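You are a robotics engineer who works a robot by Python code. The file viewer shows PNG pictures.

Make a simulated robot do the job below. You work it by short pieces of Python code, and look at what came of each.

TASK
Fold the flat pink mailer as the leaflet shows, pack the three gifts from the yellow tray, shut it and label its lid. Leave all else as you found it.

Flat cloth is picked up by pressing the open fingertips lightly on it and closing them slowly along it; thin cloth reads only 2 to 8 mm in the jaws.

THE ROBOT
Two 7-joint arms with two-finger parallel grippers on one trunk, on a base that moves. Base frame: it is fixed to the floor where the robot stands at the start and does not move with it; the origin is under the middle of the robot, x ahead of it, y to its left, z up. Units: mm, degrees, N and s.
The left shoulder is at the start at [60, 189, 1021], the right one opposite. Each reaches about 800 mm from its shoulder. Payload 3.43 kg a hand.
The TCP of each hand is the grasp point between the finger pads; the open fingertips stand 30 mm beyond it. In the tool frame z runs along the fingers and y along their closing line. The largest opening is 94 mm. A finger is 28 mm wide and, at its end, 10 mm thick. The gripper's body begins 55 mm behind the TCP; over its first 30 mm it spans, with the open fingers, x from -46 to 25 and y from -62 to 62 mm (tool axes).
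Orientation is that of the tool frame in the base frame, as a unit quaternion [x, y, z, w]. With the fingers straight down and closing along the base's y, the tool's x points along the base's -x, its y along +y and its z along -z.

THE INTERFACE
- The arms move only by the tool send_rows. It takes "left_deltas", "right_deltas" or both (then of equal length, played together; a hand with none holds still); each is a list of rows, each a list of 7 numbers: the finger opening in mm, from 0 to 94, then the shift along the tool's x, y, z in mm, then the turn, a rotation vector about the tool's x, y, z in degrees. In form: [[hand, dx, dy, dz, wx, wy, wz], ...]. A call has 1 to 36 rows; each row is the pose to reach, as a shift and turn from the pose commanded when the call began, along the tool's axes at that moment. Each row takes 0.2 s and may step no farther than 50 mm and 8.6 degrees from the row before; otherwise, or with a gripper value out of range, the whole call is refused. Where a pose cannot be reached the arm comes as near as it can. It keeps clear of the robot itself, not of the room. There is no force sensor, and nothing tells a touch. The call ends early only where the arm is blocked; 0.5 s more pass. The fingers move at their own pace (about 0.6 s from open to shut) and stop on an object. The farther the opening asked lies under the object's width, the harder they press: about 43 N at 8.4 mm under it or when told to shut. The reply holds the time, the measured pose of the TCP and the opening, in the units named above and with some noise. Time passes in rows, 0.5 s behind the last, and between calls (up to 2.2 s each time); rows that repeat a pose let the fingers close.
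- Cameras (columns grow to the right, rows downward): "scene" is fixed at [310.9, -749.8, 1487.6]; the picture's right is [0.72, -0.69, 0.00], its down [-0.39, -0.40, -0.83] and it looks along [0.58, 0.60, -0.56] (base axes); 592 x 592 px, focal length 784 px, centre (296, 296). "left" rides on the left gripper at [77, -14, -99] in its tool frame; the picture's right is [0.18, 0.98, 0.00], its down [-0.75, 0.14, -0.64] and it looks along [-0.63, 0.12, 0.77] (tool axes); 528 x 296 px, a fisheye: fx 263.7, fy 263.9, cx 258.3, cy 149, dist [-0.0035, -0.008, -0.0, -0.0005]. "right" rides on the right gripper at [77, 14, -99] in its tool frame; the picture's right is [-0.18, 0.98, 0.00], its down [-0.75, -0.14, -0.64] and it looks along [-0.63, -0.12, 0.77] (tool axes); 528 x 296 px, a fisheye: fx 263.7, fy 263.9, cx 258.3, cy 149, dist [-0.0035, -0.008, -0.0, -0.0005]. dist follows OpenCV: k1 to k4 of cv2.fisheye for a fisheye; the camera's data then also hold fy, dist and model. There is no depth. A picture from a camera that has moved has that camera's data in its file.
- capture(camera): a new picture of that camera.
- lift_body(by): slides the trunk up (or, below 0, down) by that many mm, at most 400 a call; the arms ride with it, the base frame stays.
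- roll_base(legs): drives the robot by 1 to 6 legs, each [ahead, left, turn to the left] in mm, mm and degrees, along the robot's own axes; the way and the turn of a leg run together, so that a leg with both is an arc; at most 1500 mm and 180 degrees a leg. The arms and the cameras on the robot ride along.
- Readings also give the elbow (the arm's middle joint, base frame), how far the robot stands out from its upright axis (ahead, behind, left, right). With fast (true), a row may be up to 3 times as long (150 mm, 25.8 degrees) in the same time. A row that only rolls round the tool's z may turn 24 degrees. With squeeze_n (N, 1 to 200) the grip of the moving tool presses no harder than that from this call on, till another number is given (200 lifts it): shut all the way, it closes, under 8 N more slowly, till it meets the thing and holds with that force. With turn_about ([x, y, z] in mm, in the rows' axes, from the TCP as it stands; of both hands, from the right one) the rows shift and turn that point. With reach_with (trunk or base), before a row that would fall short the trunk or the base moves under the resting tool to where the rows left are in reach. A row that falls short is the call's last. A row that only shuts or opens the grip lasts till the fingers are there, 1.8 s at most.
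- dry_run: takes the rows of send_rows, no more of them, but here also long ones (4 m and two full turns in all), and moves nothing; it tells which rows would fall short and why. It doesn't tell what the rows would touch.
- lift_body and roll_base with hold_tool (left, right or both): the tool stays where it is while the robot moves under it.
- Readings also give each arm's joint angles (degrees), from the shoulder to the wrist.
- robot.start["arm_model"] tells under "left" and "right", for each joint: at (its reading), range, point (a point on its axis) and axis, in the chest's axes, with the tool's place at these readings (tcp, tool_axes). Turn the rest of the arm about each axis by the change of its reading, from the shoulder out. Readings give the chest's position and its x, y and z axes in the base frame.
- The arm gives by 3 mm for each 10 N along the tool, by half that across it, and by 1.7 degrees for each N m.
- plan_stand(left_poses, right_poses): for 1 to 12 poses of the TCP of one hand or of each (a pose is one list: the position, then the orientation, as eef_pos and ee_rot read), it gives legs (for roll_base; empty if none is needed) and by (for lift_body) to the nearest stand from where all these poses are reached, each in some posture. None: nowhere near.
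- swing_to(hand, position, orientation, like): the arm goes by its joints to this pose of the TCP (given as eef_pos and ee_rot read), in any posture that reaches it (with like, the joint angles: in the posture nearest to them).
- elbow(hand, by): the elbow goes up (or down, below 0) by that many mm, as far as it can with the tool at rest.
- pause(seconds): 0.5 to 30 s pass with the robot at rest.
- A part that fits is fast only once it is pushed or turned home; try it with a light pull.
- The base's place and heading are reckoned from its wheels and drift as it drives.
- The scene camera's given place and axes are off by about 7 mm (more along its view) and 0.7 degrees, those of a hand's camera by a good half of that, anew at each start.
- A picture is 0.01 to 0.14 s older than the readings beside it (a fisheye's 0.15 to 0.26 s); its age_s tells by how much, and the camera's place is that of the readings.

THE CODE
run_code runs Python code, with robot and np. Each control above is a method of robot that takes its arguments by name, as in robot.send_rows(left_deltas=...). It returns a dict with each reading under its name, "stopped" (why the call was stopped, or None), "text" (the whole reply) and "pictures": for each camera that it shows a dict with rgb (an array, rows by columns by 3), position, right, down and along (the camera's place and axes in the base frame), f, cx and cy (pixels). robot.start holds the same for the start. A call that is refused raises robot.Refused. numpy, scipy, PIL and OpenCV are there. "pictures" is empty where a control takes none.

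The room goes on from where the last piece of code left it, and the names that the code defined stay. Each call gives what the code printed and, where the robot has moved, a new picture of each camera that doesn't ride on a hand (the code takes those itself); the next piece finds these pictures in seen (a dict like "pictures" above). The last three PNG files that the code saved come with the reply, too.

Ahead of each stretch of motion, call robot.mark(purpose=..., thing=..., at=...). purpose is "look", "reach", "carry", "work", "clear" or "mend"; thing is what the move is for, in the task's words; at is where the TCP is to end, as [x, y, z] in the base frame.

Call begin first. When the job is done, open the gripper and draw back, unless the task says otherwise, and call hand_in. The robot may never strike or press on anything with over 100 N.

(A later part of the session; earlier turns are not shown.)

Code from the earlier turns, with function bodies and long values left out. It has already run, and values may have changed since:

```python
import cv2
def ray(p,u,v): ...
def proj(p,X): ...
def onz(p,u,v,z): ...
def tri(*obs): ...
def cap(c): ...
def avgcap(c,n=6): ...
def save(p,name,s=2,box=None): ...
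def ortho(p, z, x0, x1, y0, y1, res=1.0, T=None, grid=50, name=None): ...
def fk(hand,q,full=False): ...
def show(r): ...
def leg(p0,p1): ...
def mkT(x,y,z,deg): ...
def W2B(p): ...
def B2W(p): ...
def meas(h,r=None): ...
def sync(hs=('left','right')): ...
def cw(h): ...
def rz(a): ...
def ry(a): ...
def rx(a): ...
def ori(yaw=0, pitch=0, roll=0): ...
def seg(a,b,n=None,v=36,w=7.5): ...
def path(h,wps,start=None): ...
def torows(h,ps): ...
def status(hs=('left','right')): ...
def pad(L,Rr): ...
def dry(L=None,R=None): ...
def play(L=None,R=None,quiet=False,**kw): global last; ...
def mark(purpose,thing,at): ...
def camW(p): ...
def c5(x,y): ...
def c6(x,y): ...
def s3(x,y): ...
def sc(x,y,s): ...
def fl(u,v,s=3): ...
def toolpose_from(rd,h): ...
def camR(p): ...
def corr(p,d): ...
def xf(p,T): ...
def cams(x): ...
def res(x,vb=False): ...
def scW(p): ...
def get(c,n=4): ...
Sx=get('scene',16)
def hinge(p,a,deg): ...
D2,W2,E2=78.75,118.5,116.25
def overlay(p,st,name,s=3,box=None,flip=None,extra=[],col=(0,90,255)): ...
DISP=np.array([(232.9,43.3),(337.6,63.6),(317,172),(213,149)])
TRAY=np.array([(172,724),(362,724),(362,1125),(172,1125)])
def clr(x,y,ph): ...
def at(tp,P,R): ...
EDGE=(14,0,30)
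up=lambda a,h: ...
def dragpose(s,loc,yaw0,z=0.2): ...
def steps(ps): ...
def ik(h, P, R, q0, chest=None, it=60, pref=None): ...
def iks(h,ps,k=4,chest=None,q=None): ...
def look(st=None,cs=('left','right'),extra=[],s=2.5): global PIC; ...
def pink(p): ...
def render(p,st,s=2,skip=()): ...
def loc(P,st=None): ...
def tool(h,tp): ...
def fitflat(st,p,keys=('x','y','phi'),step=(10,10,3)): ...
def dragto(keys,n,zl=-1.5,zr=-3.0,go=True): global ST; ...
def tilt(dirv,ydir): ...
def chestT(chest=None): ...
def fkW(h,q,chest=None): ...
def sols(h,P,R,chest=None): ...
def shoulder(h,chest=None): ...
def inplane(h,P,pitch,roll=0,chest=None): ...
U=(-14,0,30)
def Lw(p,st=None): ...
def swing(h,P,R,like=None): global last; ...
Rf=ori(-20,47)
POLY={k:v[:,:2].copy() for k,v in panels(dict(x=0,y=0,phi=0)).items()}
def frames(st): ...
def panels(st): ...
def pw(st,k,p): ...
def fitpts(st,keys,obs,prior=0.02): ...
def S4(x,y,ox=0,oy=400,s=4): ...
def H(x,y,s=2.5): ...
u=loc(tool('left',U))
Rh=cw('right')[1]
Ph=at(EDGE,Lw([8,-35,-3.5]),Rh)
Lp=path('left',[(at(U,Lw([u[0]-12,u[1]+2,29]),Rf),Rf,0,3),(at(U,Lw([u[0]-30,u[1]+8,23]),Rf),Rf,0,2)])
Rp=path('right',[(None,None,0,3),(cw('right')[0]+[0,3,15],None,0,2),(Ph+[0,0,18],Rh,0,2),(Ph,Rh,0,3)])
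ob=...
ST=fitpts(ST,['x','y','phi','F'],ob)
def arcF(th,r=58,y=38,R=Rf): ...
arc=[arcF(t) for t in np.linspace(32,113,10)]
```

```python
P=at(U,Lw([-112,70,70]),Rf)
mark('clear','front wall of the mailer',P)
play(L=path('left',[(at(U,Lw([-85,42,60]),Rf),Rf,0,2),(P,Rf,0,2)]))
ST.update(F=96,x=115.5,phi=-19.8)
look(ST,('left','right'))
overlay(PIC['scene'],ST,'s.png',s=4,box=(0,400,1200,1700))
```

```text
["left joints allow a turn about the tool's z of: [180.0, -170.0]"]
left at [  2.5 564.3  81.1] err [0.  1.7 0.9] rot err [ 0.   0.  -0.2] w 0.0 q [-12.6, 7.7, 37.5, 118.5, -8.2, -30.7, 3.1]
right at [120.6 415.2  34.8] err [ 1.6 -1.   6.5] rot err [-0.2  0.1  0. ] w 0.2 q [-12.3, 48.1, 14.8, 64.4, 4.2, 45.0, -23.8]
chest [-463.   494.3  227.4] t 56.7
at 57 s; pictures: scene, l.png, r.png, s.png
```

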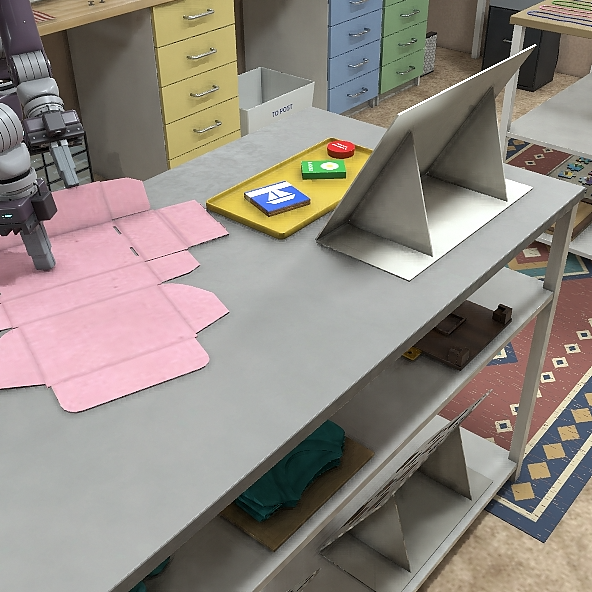

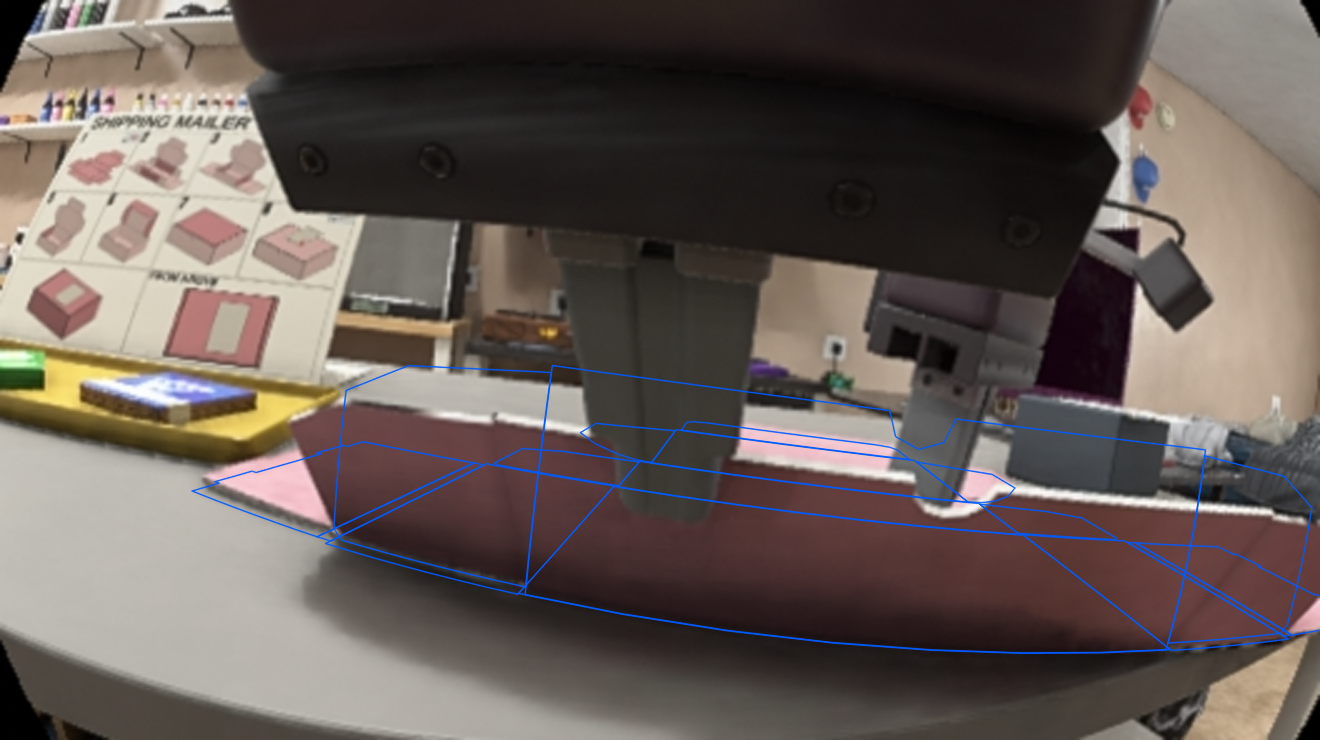

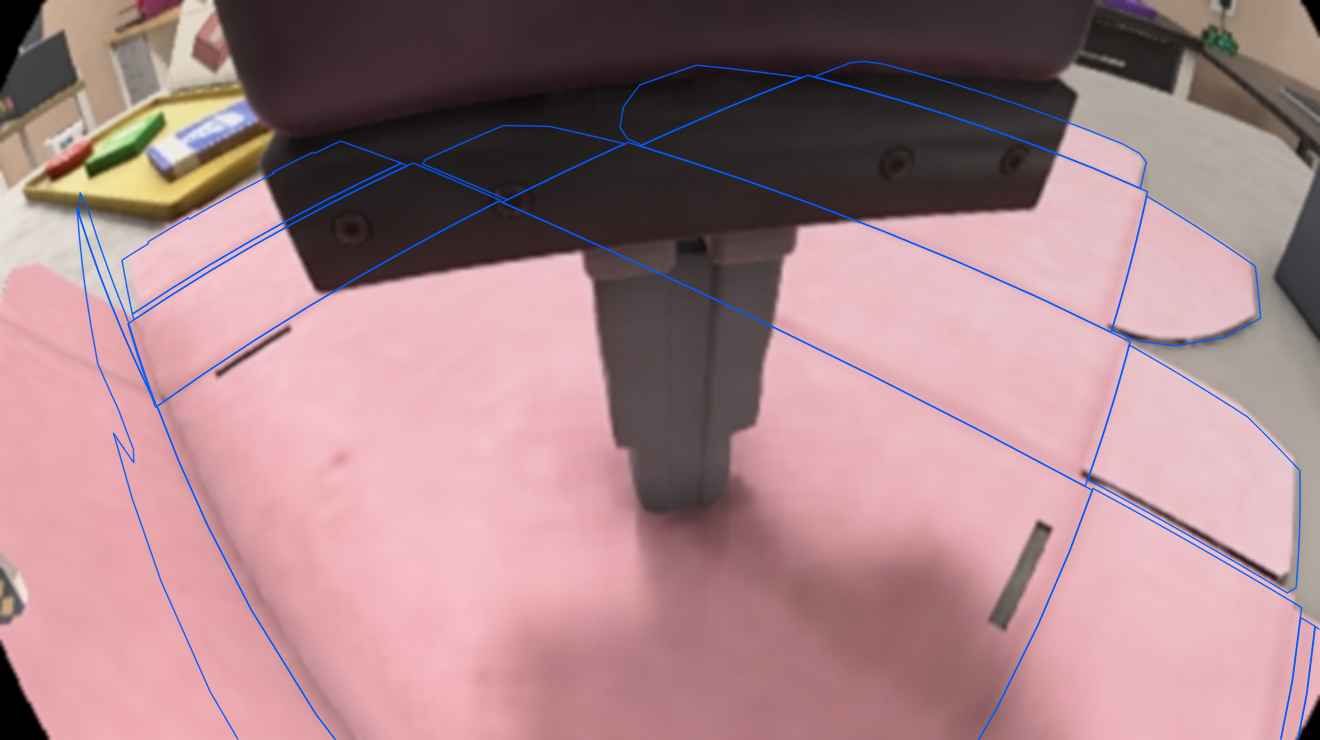

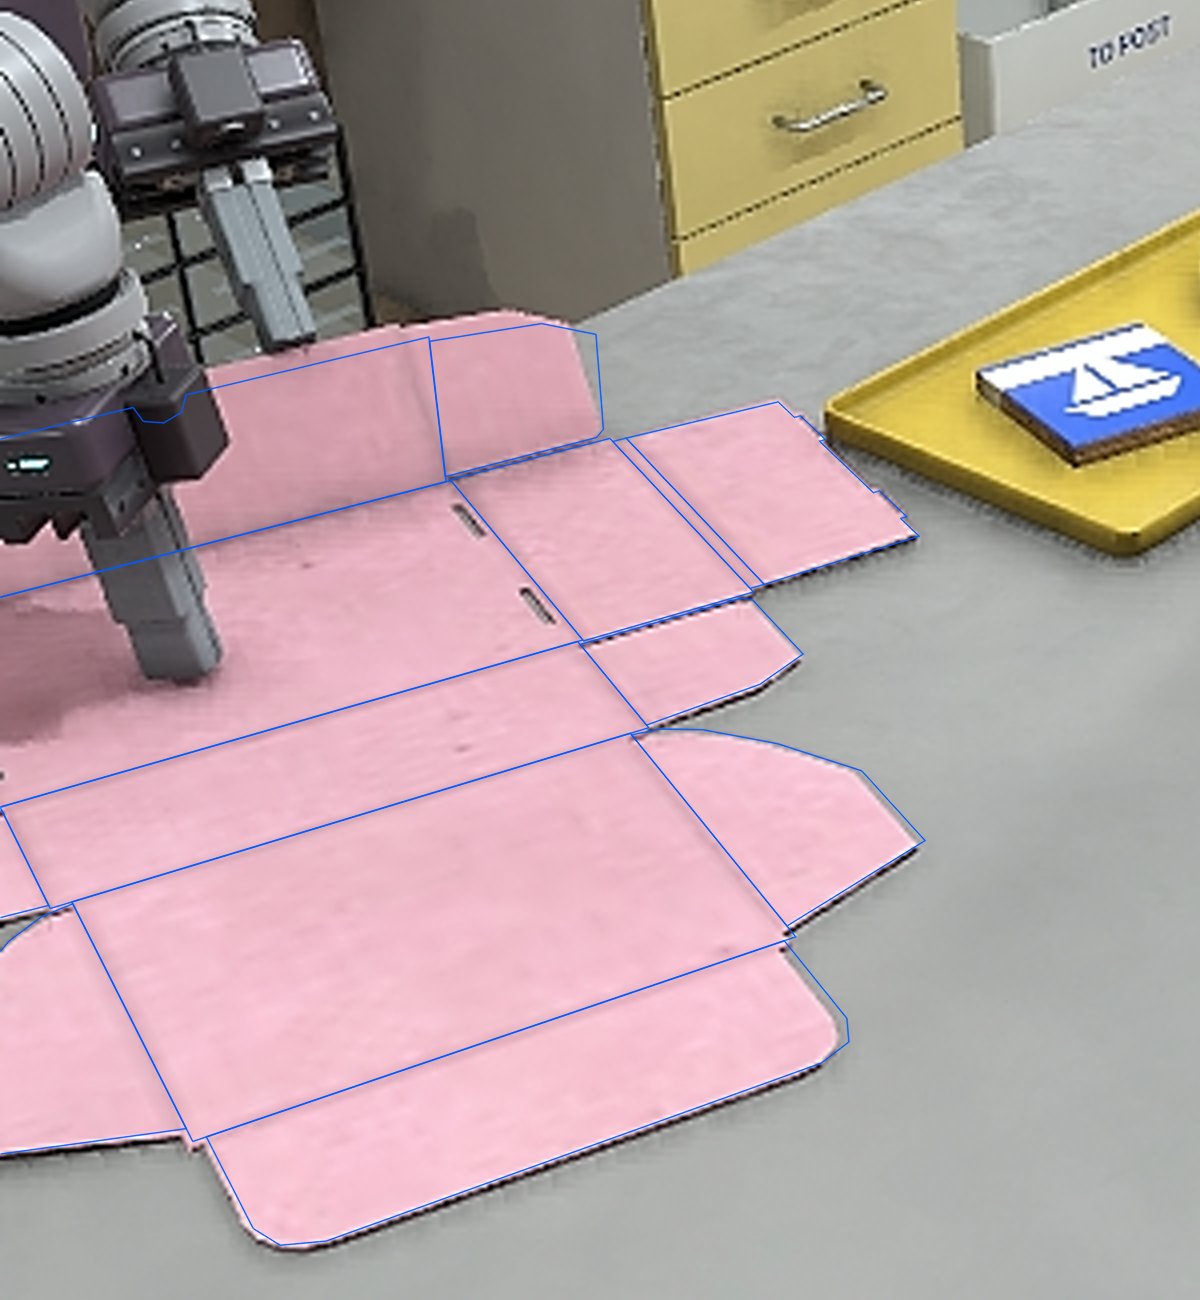

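```python
ST['F']=60
ob=[('scene','eFL',(-135,191.5),S4(570,325)),('scene','F',(-153.7,116.25),S4(400,326)),('left','F',(-153.7,11),H(915,487)),('left','F',(-153.7,-11),H(1005,490)),('left','F',(-153.7,116.25),H(495,416)),('left','F',(-153.7,-116.25),H(1272,512))]
ST=fitpts(ST,['F'],ob)
def inp(k,P,st=None):
    T=frames(st or ST)[k]; return T[:3,:3].T@(np.array(P)-T[:3,3])
print(inp('F',tool('left',U)),inp('F',tool('left',EDGE)))
save(PIC['scene'],'s.png',12,(40,150,130,220))
```

```text
{'x': 115.5, 'y': 448.6, 'phi': -19.8, 'z': 2.4, 'F': 57.7, 'rol': 0, 'pit': 0, 'B': 0, 'lid': 0, 'oL': 0, 'oR': 0} res [1.1 2.2 4.5 0.7 2.1 4.2]
[-155.5   70.4    6.8] [-148.4   70.6  -20.3]
at 57 s; pictures: s.png
```

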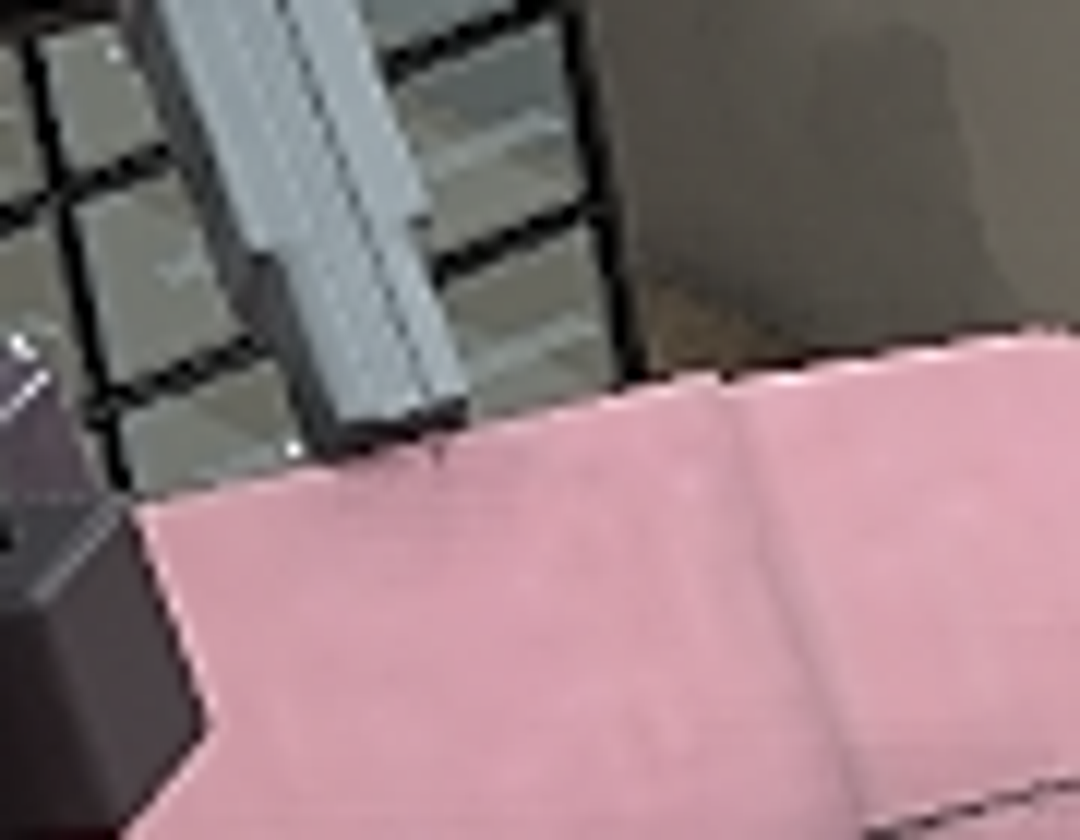

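```python
P=at(U,Lw([-158,30,27]),Rf)
mark('reach','front wall of the mailer',P)
play(L=path('left',[(at(U,Lw([-138,58,72]),Rf),Rf,0,2),(at(U,Lw([-158,44,52]),Rf),Rf,0,1),(P,Rf,0,2)]))
ST.update(F=45)
look(ST,('left',))
overlay(PIC['scene'],ST,'s.png',s=4,box=(0,400,1200,1300))
```

```text
["left joints allow a turn about the tool's z of: [170.0, -170.0]"]
left at [-52.5 542.8  34.7] err [ 0.1  1.7 -2.5] rot err [ 0.2  0.2 -0.1] w 0.0 q [-21.6, 9.2, 46.5, 121.8, 3.6, -44.4, -0.5]
right at [120.5 415.2  34.8] err [ 1.5 -1.   6.5] rot err [-0.2  0.2  0.1] w 0.2 q [-12.3, 48.1, 14.8, 64.4, 4.2, 45.1, -23.8]
chest [-463.1  494.1  227.4] t 58.0
at 58 s; pictures: scene, l.png, s.png
```

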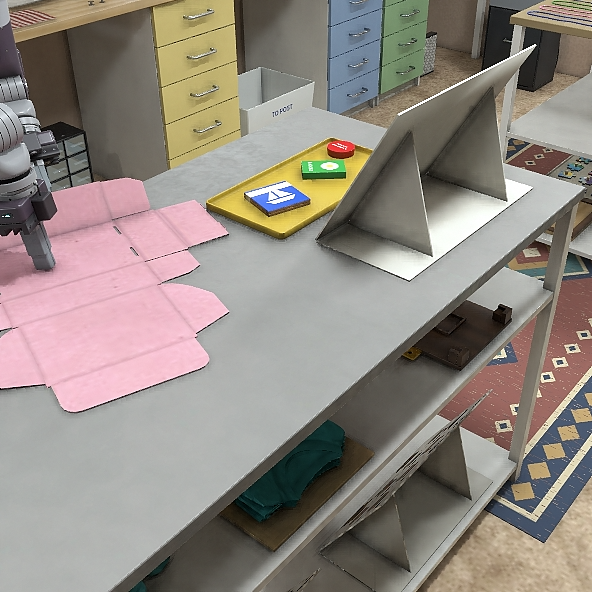

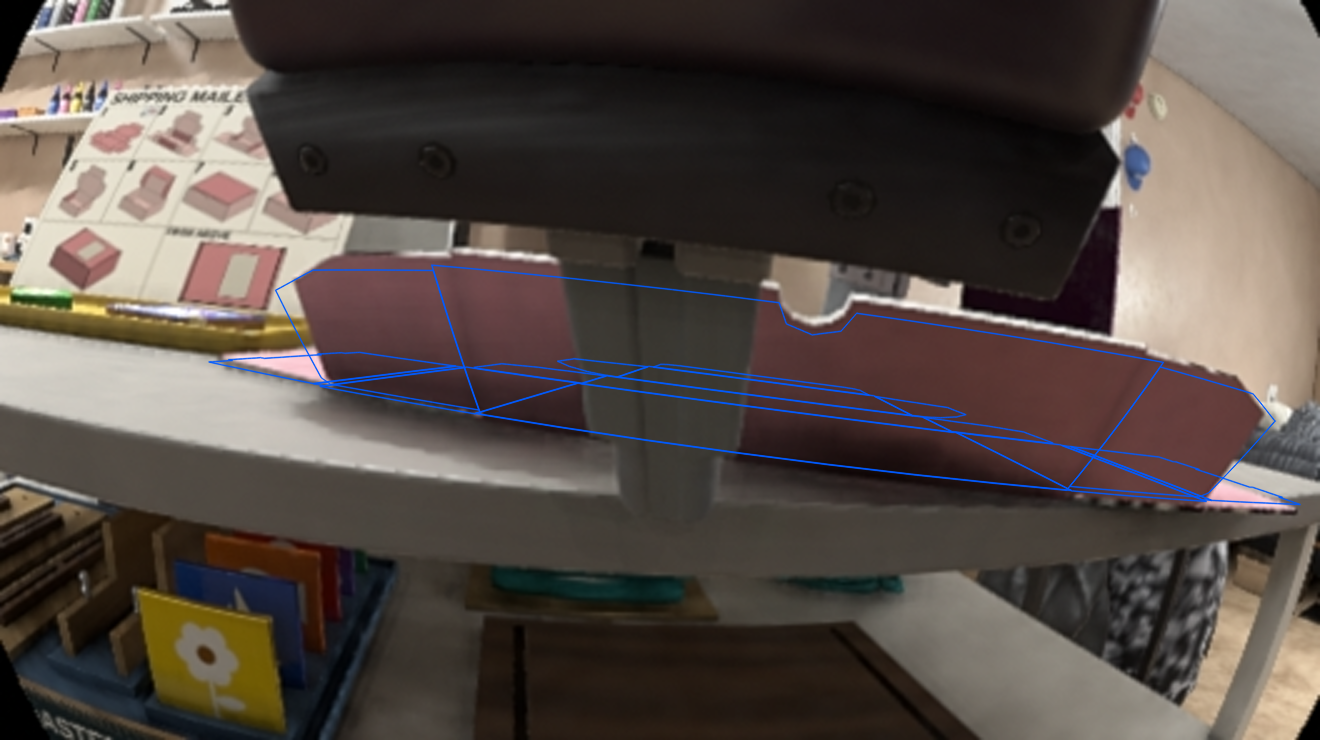

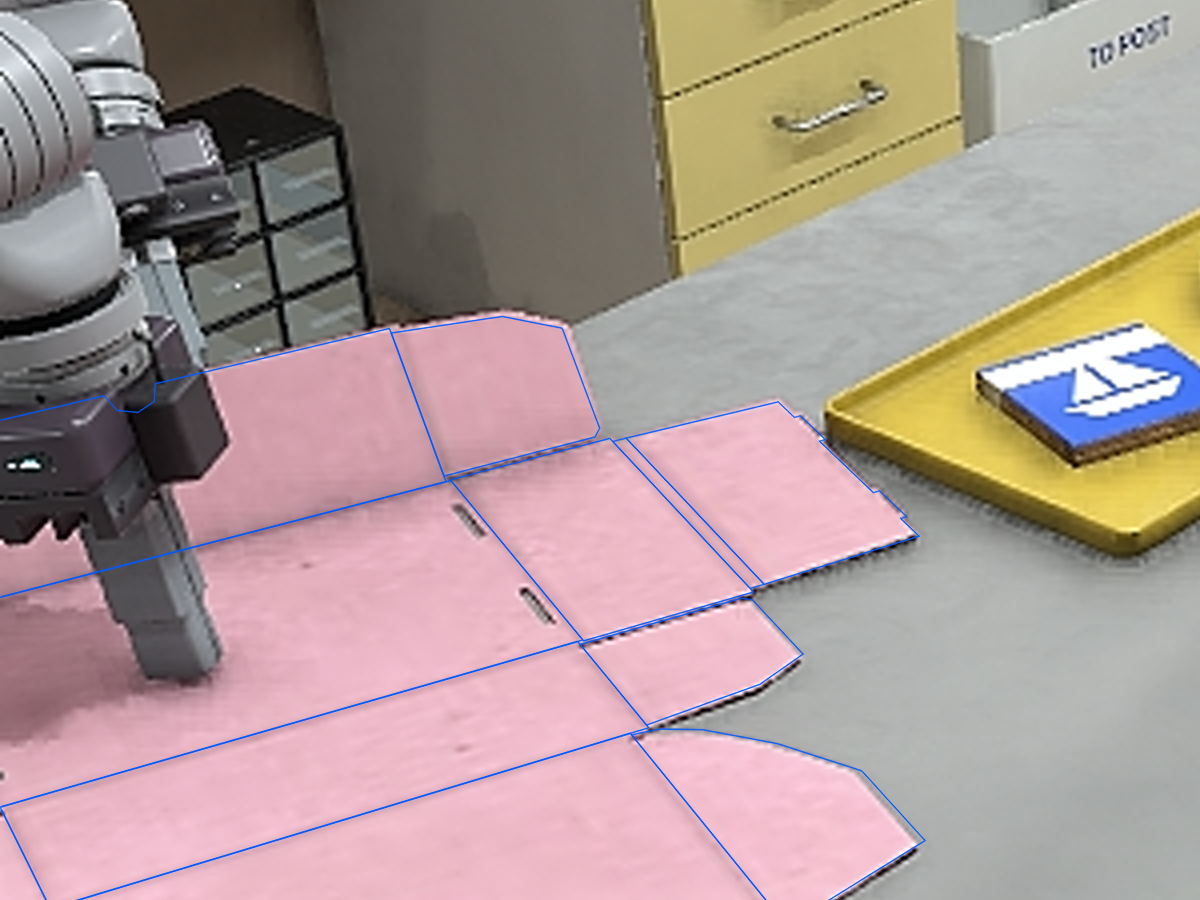

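```python
ST['F']=56
def pushF(th,r=56,y=92,R=Rf):
    a=np.radians(th); n=rz(ST['phi'])@np.array([np.sin(a),0,np.cos(a)])
    s=np.clip(14*(th-133)/12,-14,14); tp=np.array([s,0,30.])
    over=max((R@(np.array([k,0,30.])-tp))@n for k in(-14,14))
    rr=r-6*np.clip((th-120)/25,0,1)
    return (at(tp,Lw([-D2-rr*np.cos(a),y,2.4+rr*np.sin(a)])-n*(over+2.0),R),R,0.)
arc=[pushF(45,y=55),pushF(55,y=80)]+[pushF(t) for t in np.linspace(66,152,9)]
back=[pushF(t) for t in np.linspace(135,62,5)]
print(steps([cw('left')]+arc+back)); dry(arc+back)
mark('work','front wall of the mailer',arc[-1][0])
play(L=arc)
ST['F']=152; look(ST,('right',))
play(L=back)
ST['F']=90
PICa=PIC
look(ST,('left',))
overlay(PIC['scene'],ST,'s.png',s=4,box=(0,400,1200,1300))
```

```text
(np.float64(47.661814530037056), np.float64(2.115485480356127e-15))
16 rows: every row is in reach
["left joints allow a turn about the tool's z of: [280.0, -160.0]"]
left at [100.2 552.1  59.5] err [-1.4  0.7  1.2] rot err [ 0.4  0.3 -0. ] w 0.0 q [-10.8, 24.6, 32.1, 97.6, -15.1, -21.3, 8.8]
right at [120.3 414.9  34.8] err [ 1.2 -1.3  6.5] rot err [-0.2  0.2  0.2] w 0.2 q [-12.3, 48.1, 14.8, 64.4, 4.0, 45.0, -23.8]
chest [-463.3  494.4  227.4] t 60.5
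["left joints allow a turn about the tool's z of: [180.0, -170.0]"]
left at [ 18.2 582.   61.7] err [ 1.6 -0.1  0.6] rot err [ 0.2  0.1 -0.2] w 0.0 q [-8.6, 11.4, 39.6, 114.4, -13.2, -32.6, 4.4]
right at [120.3 414.9  34.7] err [ 1.2 -1.3  6.4] rot err [-0.1  0.3  0. ] w 0.2 q [-12.3, 48.1, 14.8, 64.4, 4.1, 45.1, -23.8]
chest [-463.1  494.2  227.4] t 62.0
at 62 s; pictures: scene, r.png, l.png, s.png
```

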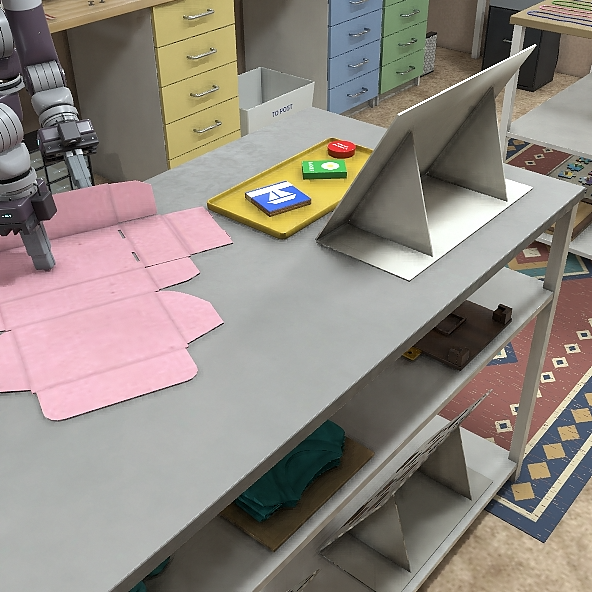

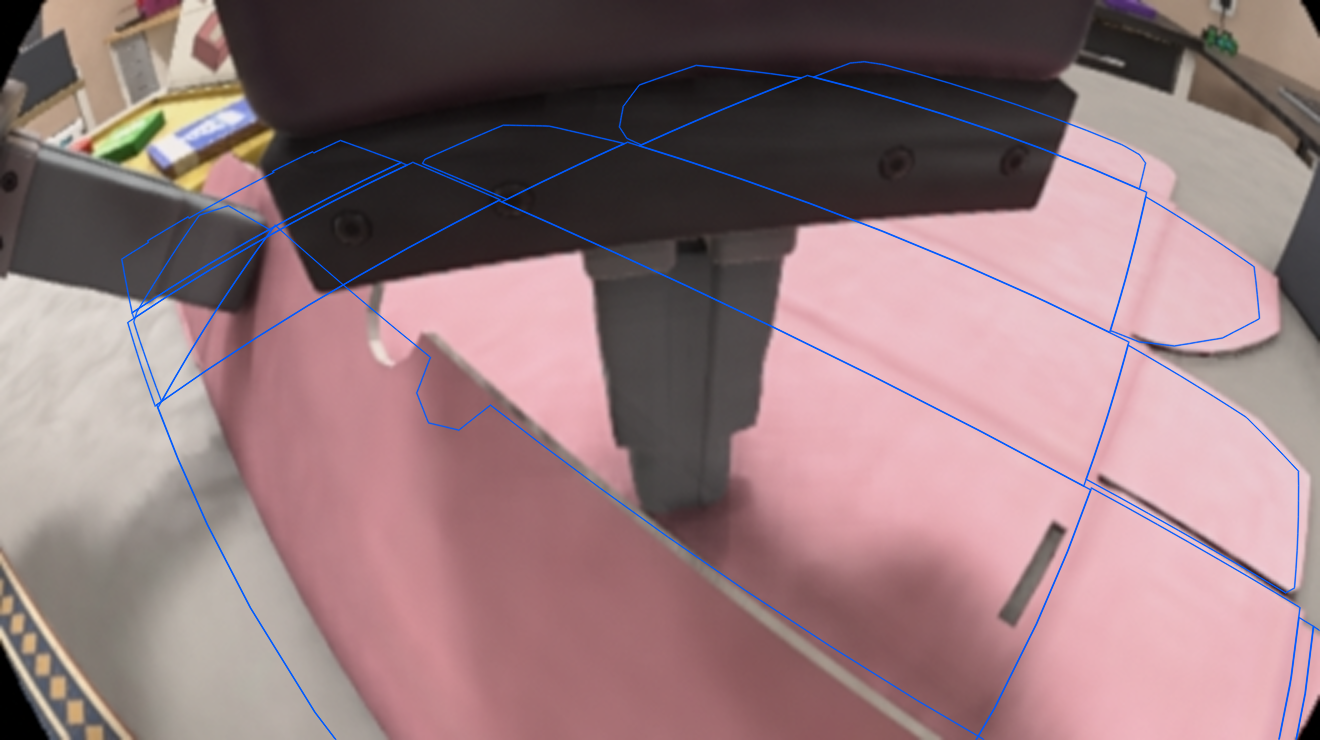

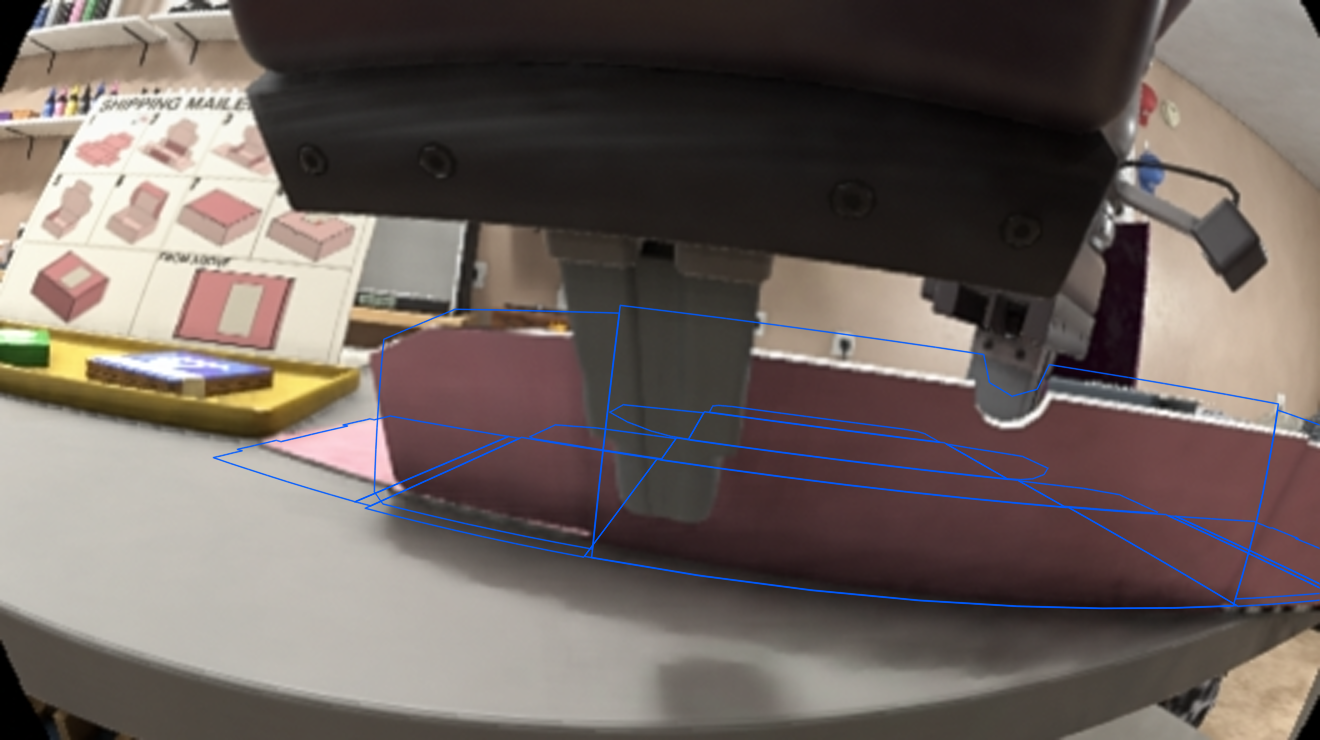

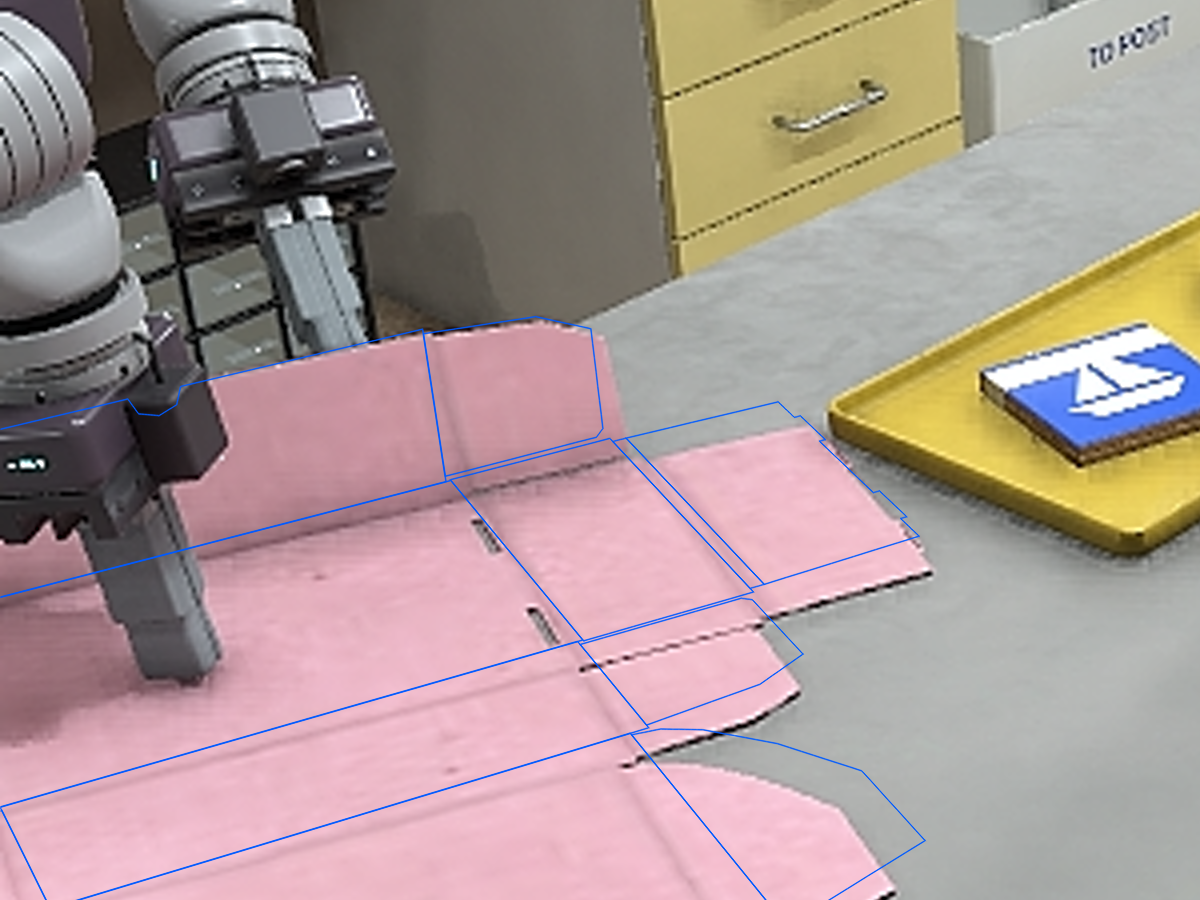

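```python
ob=[('scene','iL',(-73,275.5),S4(806,427)),('scene','iL',(73,275.5),S4(932,571)),('scene','base',(-42,112.3),S4(486,535)),('scene','base',(42,112.3),S4(543,626)),('scene','base',(-40,39),S4(319,576)),
('scene','eFL',(-135,191.5),S4(604,337)),('scene','F',(-153.7,116.25),S4(425,335)),('left','F',(-153.7,11),H(975,385)),('left','F',(-153.7,-11),H(1050,396)),('right','base',(42,-112.3),H(1033,574))]
ST['F']=70
ST=fitpts(ST,['x','y','phi','F'],ob)
print(inp('F',tool('left',U)),loc(tool('right',EDGE)),clr(ST['x'],ST['y'],ST['phi']))
Pn=PIC; PIC=PICa
s=fitpts(dict(ST,F=145),['F'],[('right','F',(-153.7,-11),H(425,335))])
overlay(PIC['scene'],s,'s2.png',s=4,box=(0,400,1200,1300)); PIC=Pn
d=np.abs(PIC['scene']['rgb'].astype(int)-Sx['rgb']).sum(2); save(np.clip(d*2,0,255).astype(np.uint8),'d.png',4,(180,110,400,260))
overlay(PIC['right'],ST,'r.png',s=2.5,extra=[np.c_[DISP,[0.6]*4]])
```

```text
{'x': 125.1, 'y': 446.2, 'phi': -24.0, 'z': 2.4, 'F': 63.1, 'rol': 0, 'pit': 0, 'B': 0, 'lid': 0, 'oL': 0, 'oR': 0} res [2.8 2.1 0.8 0.9 0.7 1.2 2.7 0.8 1.7 1.2]
[-141.8   82.7  -16. ] [  2.9 -38.4   3. ] 0.0
{'x': 125.1, 'y': 446.2, 'phi': -24.0, 'z': 2.4, 'F': 132.1, 'rol': 0, 'pit': 0, 'B': 0, 'lid': 0, 'oL': 0, 'oR': 0} res [0.5]
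at 62 s; pictures: s2.png, d.png, r.png
```

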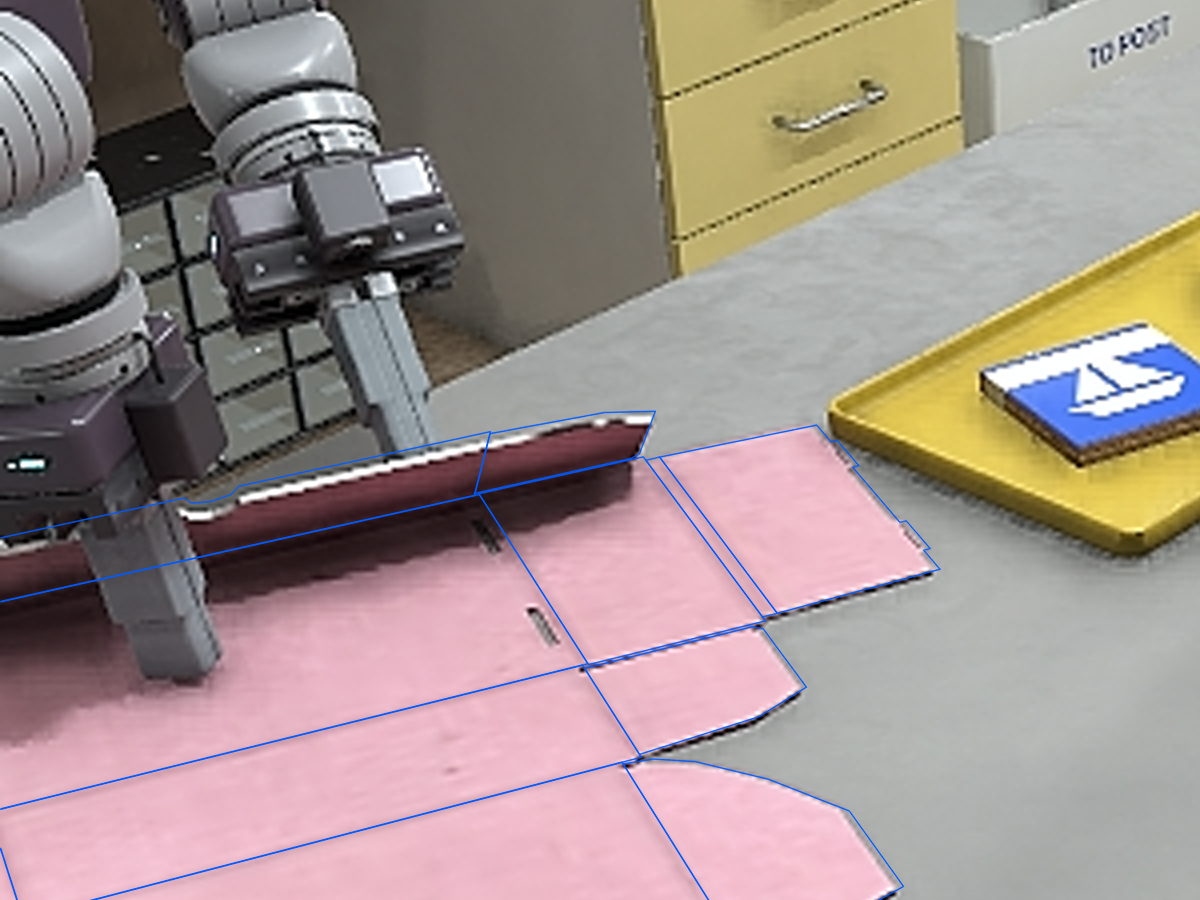

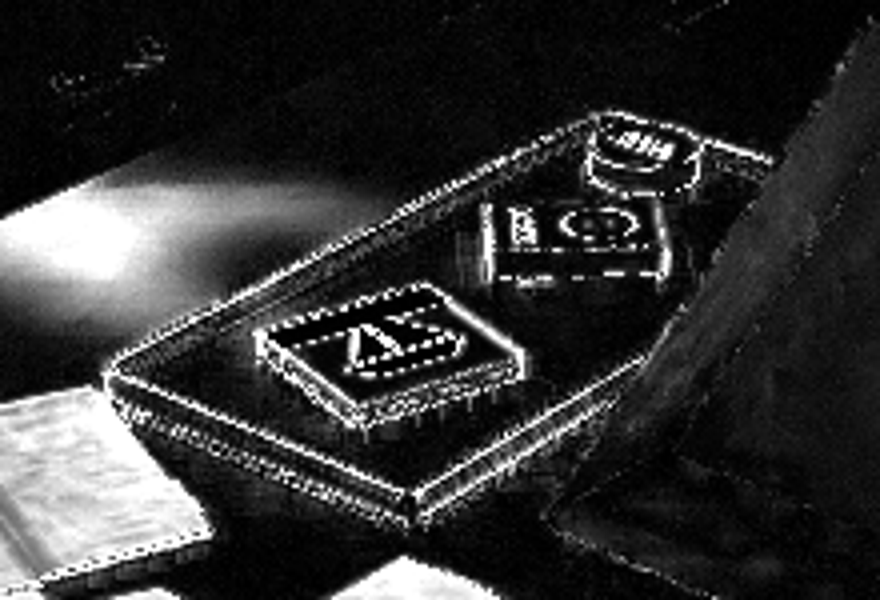

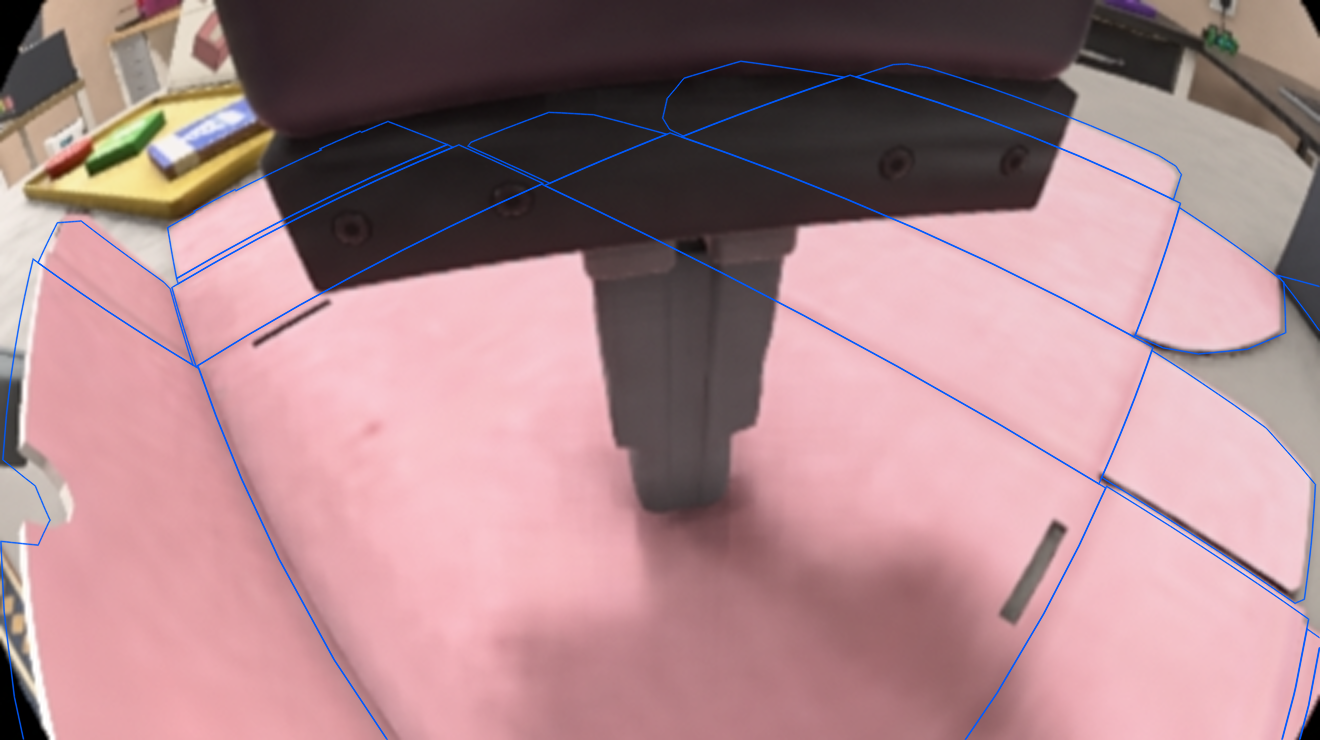

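```python
from matplotlib.path import Path as MPath
```

```text
Traceback (most recent call last):
  File "code46", line 2, in <module>
    from matplotlib.path import Path as MPath
ModuleNotFoundError: No module named 'matplotlib'
at 62 s; pictures: none, as the robot has not moved
```

```python
def handboxes(h,w):
    B={}
    for s,n in((1,'+'),(-1,'-')):
        B['tip'+n]=((0,s*(w/2+5),15),(14,5,15)); B['fin'+n]=((0,s*(w/2+7.5),-27.5),(15,7.5,27.5))
    B['body']=((0,0,-84),(26,62,29)); B['box']=((-36,0,-82),(10,19,24))
    B['cam']=((88,-15 if h=='left' else 15,-110),(20,15,20)); B['brk']=((55,0,-122),(20,10,8))
    B['neck']=((0,0,-130),(40,40,18)); B['wrist']=((0,0,-200),(46,46,52))
    return B
def grid(V,step=4):
    V=np.array(V,float); lo,hi=V.min(0),V.max(0)
    g=np.array([(x,y) for x in np.arange(lo[0],hi[0],step) for y in np.arange(lo[1],hi[1],step)])
    c=V.astype(np.float32).reshape(-1,1,2); g=g[[cv2.pointPolygonTest(c,(float(a),float(b)),False)>=0 for a,b in g]]
    e=np.concatenate([np.linspace(V[i],V[(i+1)%len(V)],max(2,int(np.linalg.norm(V[i]-V[(i+1)%len(V)])/2))) for i in range(len(V))])
    g=np.r_[g,e]; return np.c_[g,np.zeros(len(g))]
GR={k:grid(v) for k,v in POLY.items()}
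def cloud(st,skip=()):
    return {k:GR[k]@T[:3,:3].T+T[:3,3] for k,T in frames(st).items() if k not in skip}
def prism(V,z0,z1):
    g=grid(V,6); return np.concatenate([g+[0,0,z] for z in np.linspace(z0,z1,3)])
ENV={'disp':prism(DISP,1,75),'label':prism([(309,78),(294,150),(182,126),(197,54)],72,76),'tray':prism(TRAY+[0,3],1,16),'gifts':prism([(195,780),(320,780),(320,1100),(195,1100)],16,26)}
def sdist(Q,c,e):
    d=np.abs(Q-c)-e; return np.linalg.norm(np.maximum(d,0),axis=1)+np.minimum(d.max(1),0)
def handpts(h,pose):
    P,R,w=pose; u=np.linspace(-1,1,5); g=np.array([(a,b,c) for a in u for b in u for c in u])
    return {k:(g*e+c)@R.T+P for k,(c,e) in handboxes(h,w).items()}
def near(h,pose,st,other=None,lim=8,skip=()):
    P,R,w=pose; out=[]; C=cloud(st,skip) if st else {}; C.update(ENV)
    if other is not None: C['hand']=np.concatenate(list(handpts('left' if h=='right' else 'right',other).values()))
    HB=handboxes(h,w)
    for k,Q in C.items():
        Qt=(Q-P)@R; ds={n:sdist(Qt,c,e).min() for n,(c,e) in HB.items()}
        out+=[f'{n}/{k}:{d:.0f}' for n,d in ds.items() if d<(lim+10 if k=='hand' else lim)]
    for n,Q in handpts(h,pose).items():
        d=sdist(Q,np.array([338,625,-14.]),np.array([335,630,15.])).min()
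        if d<lim: out.append(f'{n}/table:{d:.0f}')
    return ' '.join(out)
def boxpolys(h,pose=None):
    P,R,w=pose or meas(h); out=[]
    for c,e in handboxes(h,w).values():
        for s in(-1,1): out.append((np.array([(-1,-1,s),(1,-1,s),(1,1,s),(-1,1,s)])*e+c)@R.T+P)
    return out
ST['F']=66.5
overlay(PIC['scene'],None,'s.png',s=5,box=(0,100,900,1450),extra=boxpolys('left')+boxpolys('right'))
print(near('left',meas('left'),ST,meas('right'),20))
```

```text
tip+/F:20 tip-/F:19
at 62 s; pictures: s.png
```

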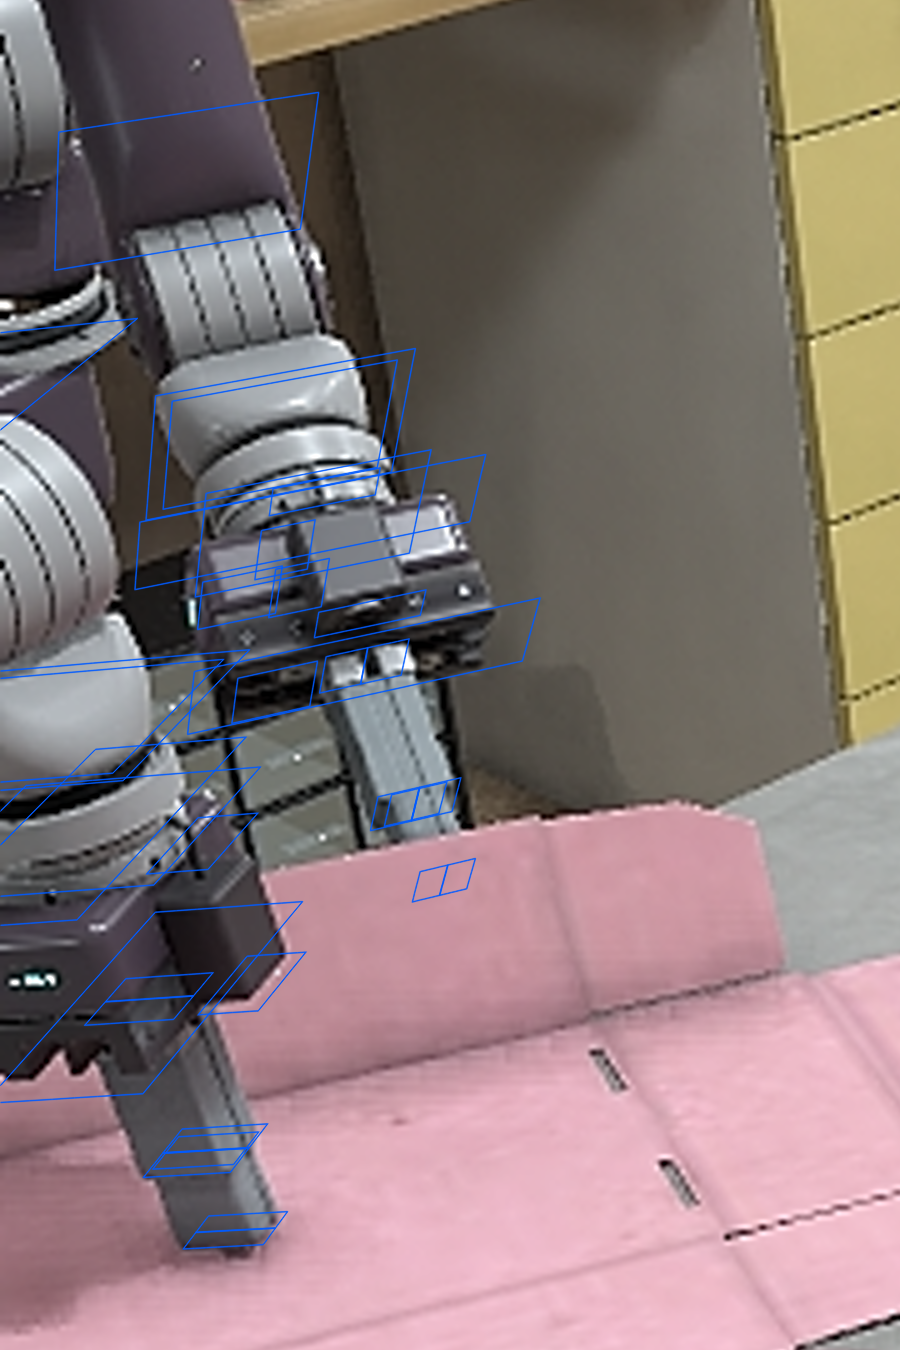

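```python
def Tm(P,R): T=np.eye(4); T[:3,:3]=R; T[:3,3]=P; return T
def pose(T,w): return (T[:3,3].copy(),T[:3,:3].copy(),w)
def onF(st,y,r,w,dp=0):
    # right hand astride the front wall, camera to the right
    Rl=np.c_[[0,-1,0],[0,0,1],[1,0,0]].astype(float)   # x,y,z of tool in panel axes
    Rl[:,1]=np.cross(Rl[:,2],Rl[:,0])
    return pose(frames(st)['F']@Tm([-D2-r,y,0],ry(dp)@Rl),w)
def onEar(st,w,out=0,gam=15,u=56,y=158):
    g=np.radians(gam); z=-np.array([np.sin(g),np.cos(g),0]); x=np.array([np.cos(g),-np.sin(g),0])
    return pose(frames(st)['eBL']@Tm(np.array([D2+u,y,0])-z*out,np.c_[x,np.cross(z,x),z]),w)
def rolled(st,rol):
    s=dict(st,rol=rol,z=1.6+W2*np.sin(np.radians(rol))+(1.5 if rol else 0)); s.update(oR=rol,eBR=rol,dR=rol); return s
ST['z']=1.8
S1=rolled(dict(ST,x=72,y=425,phi=20),11); S1['eBL']=5
gR=onF(ST,45,50,0); print(gR[1].round(2))
print('R now',[q.round() for q in sols('right',*gR[:2])],'R lifted',[q.round() for q in sols('right',*onF(S1,45,50,0)[:2])])
print(near('right',onF(ST,45,50,36),ST))
for th,rol,e in[(0,11,5),(30,8,5),(60,3,0),(90,0,0),(130,0,0)]:
    s=rolled(S1,rol); s.update(B=th,eBL=e); p=onEar(s,3)
    print(th,p[0],[q.round() for q in sols('left',*p[:2])],near('left',p,s,onF(S1,45,50,0) if th==0 else None,skip=('eBL',)))
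for o in(0,30,60,80): print(o,near('left',onEar(S1,44,o),S1,lim=12))
```

```text
[[-0.4 -0.8  0.4]
 [-0.9  0.4 -0.2]
 [ 0.  -0.4 -0.9]]
R now [array([-35.,  39.,  18.,  79., -35.,  36.,  -5.]), array([-35.,  33.,  33.,  68., 147., -38., 172.])] R lifted [array([ -12.,   24.,    5.,  126., -101.,  -14.,    7.]), array([ -12.,   -4.,   54.,   95.,   46.,   19., -138.])]
tip+/table:8
0 [145.9 616.   59.4] [array([  16.,   72.,   12.,   44., -108.,  -88.,  -35.])] 
30 [137.9 610.7  72.4] [array([  15.,   61.,   17.,   56., -107.,  -80.,  -70.])] 
60 [119.2 607.4  66. ] [array([  16.,   57.,   22.,   63., -101.,  -79., -109.])] 
90 [ 92.  600.4  57.6] [array([  16.,   49.,   28.,   77.,  -92.,  -74., -152.])] 
130 [ 58.1 588.1  44.5] [array([ 14.,  47.,  28.,  94., -76., -75., 150.])] body/iL:-2 body/table:3
0 body/table:12
30 
60 
80
at 62 s; pictures: none, as the robot has not moved
```

```python
def track(h,ps,q,k=1,tag=None,chest=None):
    out=[]
    for i,p in enumerate(ps):
        q,e=ik(h,p[0],p[1],q,chest); out.append((q,e))
    return out
for phi,gam in[(40,15),(40,5),(30,15),(30,5)]:
    S1=rolled(dict(ST,x=120,y=445,phi=phi),11); S1['eBL']=5
    print(phi,gam)
    for th,rol,e in[(0,11,5),(60,3,3),(90,0,0),(105,0,0)]:
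        s=rolled(S1,rol); s.update(B=th,eBL=e); p=onEar(s,3,gam=gam)
        print('  ',th,p[0],[q.round() for q in sols('left',*p[:2])],near('left',p,s,onF(s,20,50,0),skip=('eBL',)))
```

```text
40 15
   0 [124.1 649.8  59.4] [array([ 20.,  55.,  21.,  72., -93., -74., -52.])] 
   60 [100.6 631.2  67.1] [array([  18.,   43.,   27.,   88.,  -79.,  -67., -126.])] 
   90 [ 78.8 616.7  57.6] [array([  16.,   40.,   32.,   94.,  -68.,  -69., -167.])] 
   105 [ 67.7 607.3  55.7] [array([  14.,   12.,   82.,   61.,  -66.,  -64., -172.]), array([ 14.,  42.,  27., 103., -60., -72., 171.])] 
40 5
   0 [124.1 649.8  59.4] [array([ 19.,  50.,  23.,  82., -81., -68., -62.])] 
   60 [100.6 631.2  67.1] [array([  18.,   45.,   30.,   89.,  -69.,  -75., -135.])] 
   90 [ 78.8 616.7  57.6] [array([  17.,   45.,   34.,   90.,  -66.,  -81., -171.])] 
   105 [ 67.7 607.3  55.7] [array([  15.,   18.,   87.,   49.,  -66.,  -74., -172.]), array([ 15.,  47.,  29.,  98., -63., -83., 170.])] 
30 15
   0 [159.6 646.   59.4] [array([  19.,   68.,   15.,   50., -103.,  -82.,  -38.])] 
   60 [133.2 631.8  67.1] [array([  18.,   52.,   23.,   71.,  -93.,  -71., -113.])] 
   90 [109.2 621.2  57.6] [array([  17.,   47.,   29.,   79.,  -83.,  -70., -154.])] 
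   105 [ 96.6 614.   55.7] [array([  16.,   37.,   45.,   74.,  -78.,  -69., -172.])] 
30 5
   0 [159.6 646.   59.4] [array([ 18.,  60.,  19.,  63., -94., -73., -48.])] 
   60 [133.2 631.8  67.1] [array([  18.,   53.,   26.,   73.,  -82.,  -76., -121.])] 
   90 [109.2 621.2  57.6] [array([  18.,   52.,   30.,   75.,  -79.,  -80., -158.])] 
   105 [ 96.6 614.   55.7] [array([  17.,   42.,   50.,   65.,  -77.,  -79., -172.])]
at 62 s; pictures: none, as the robot has not moved
```

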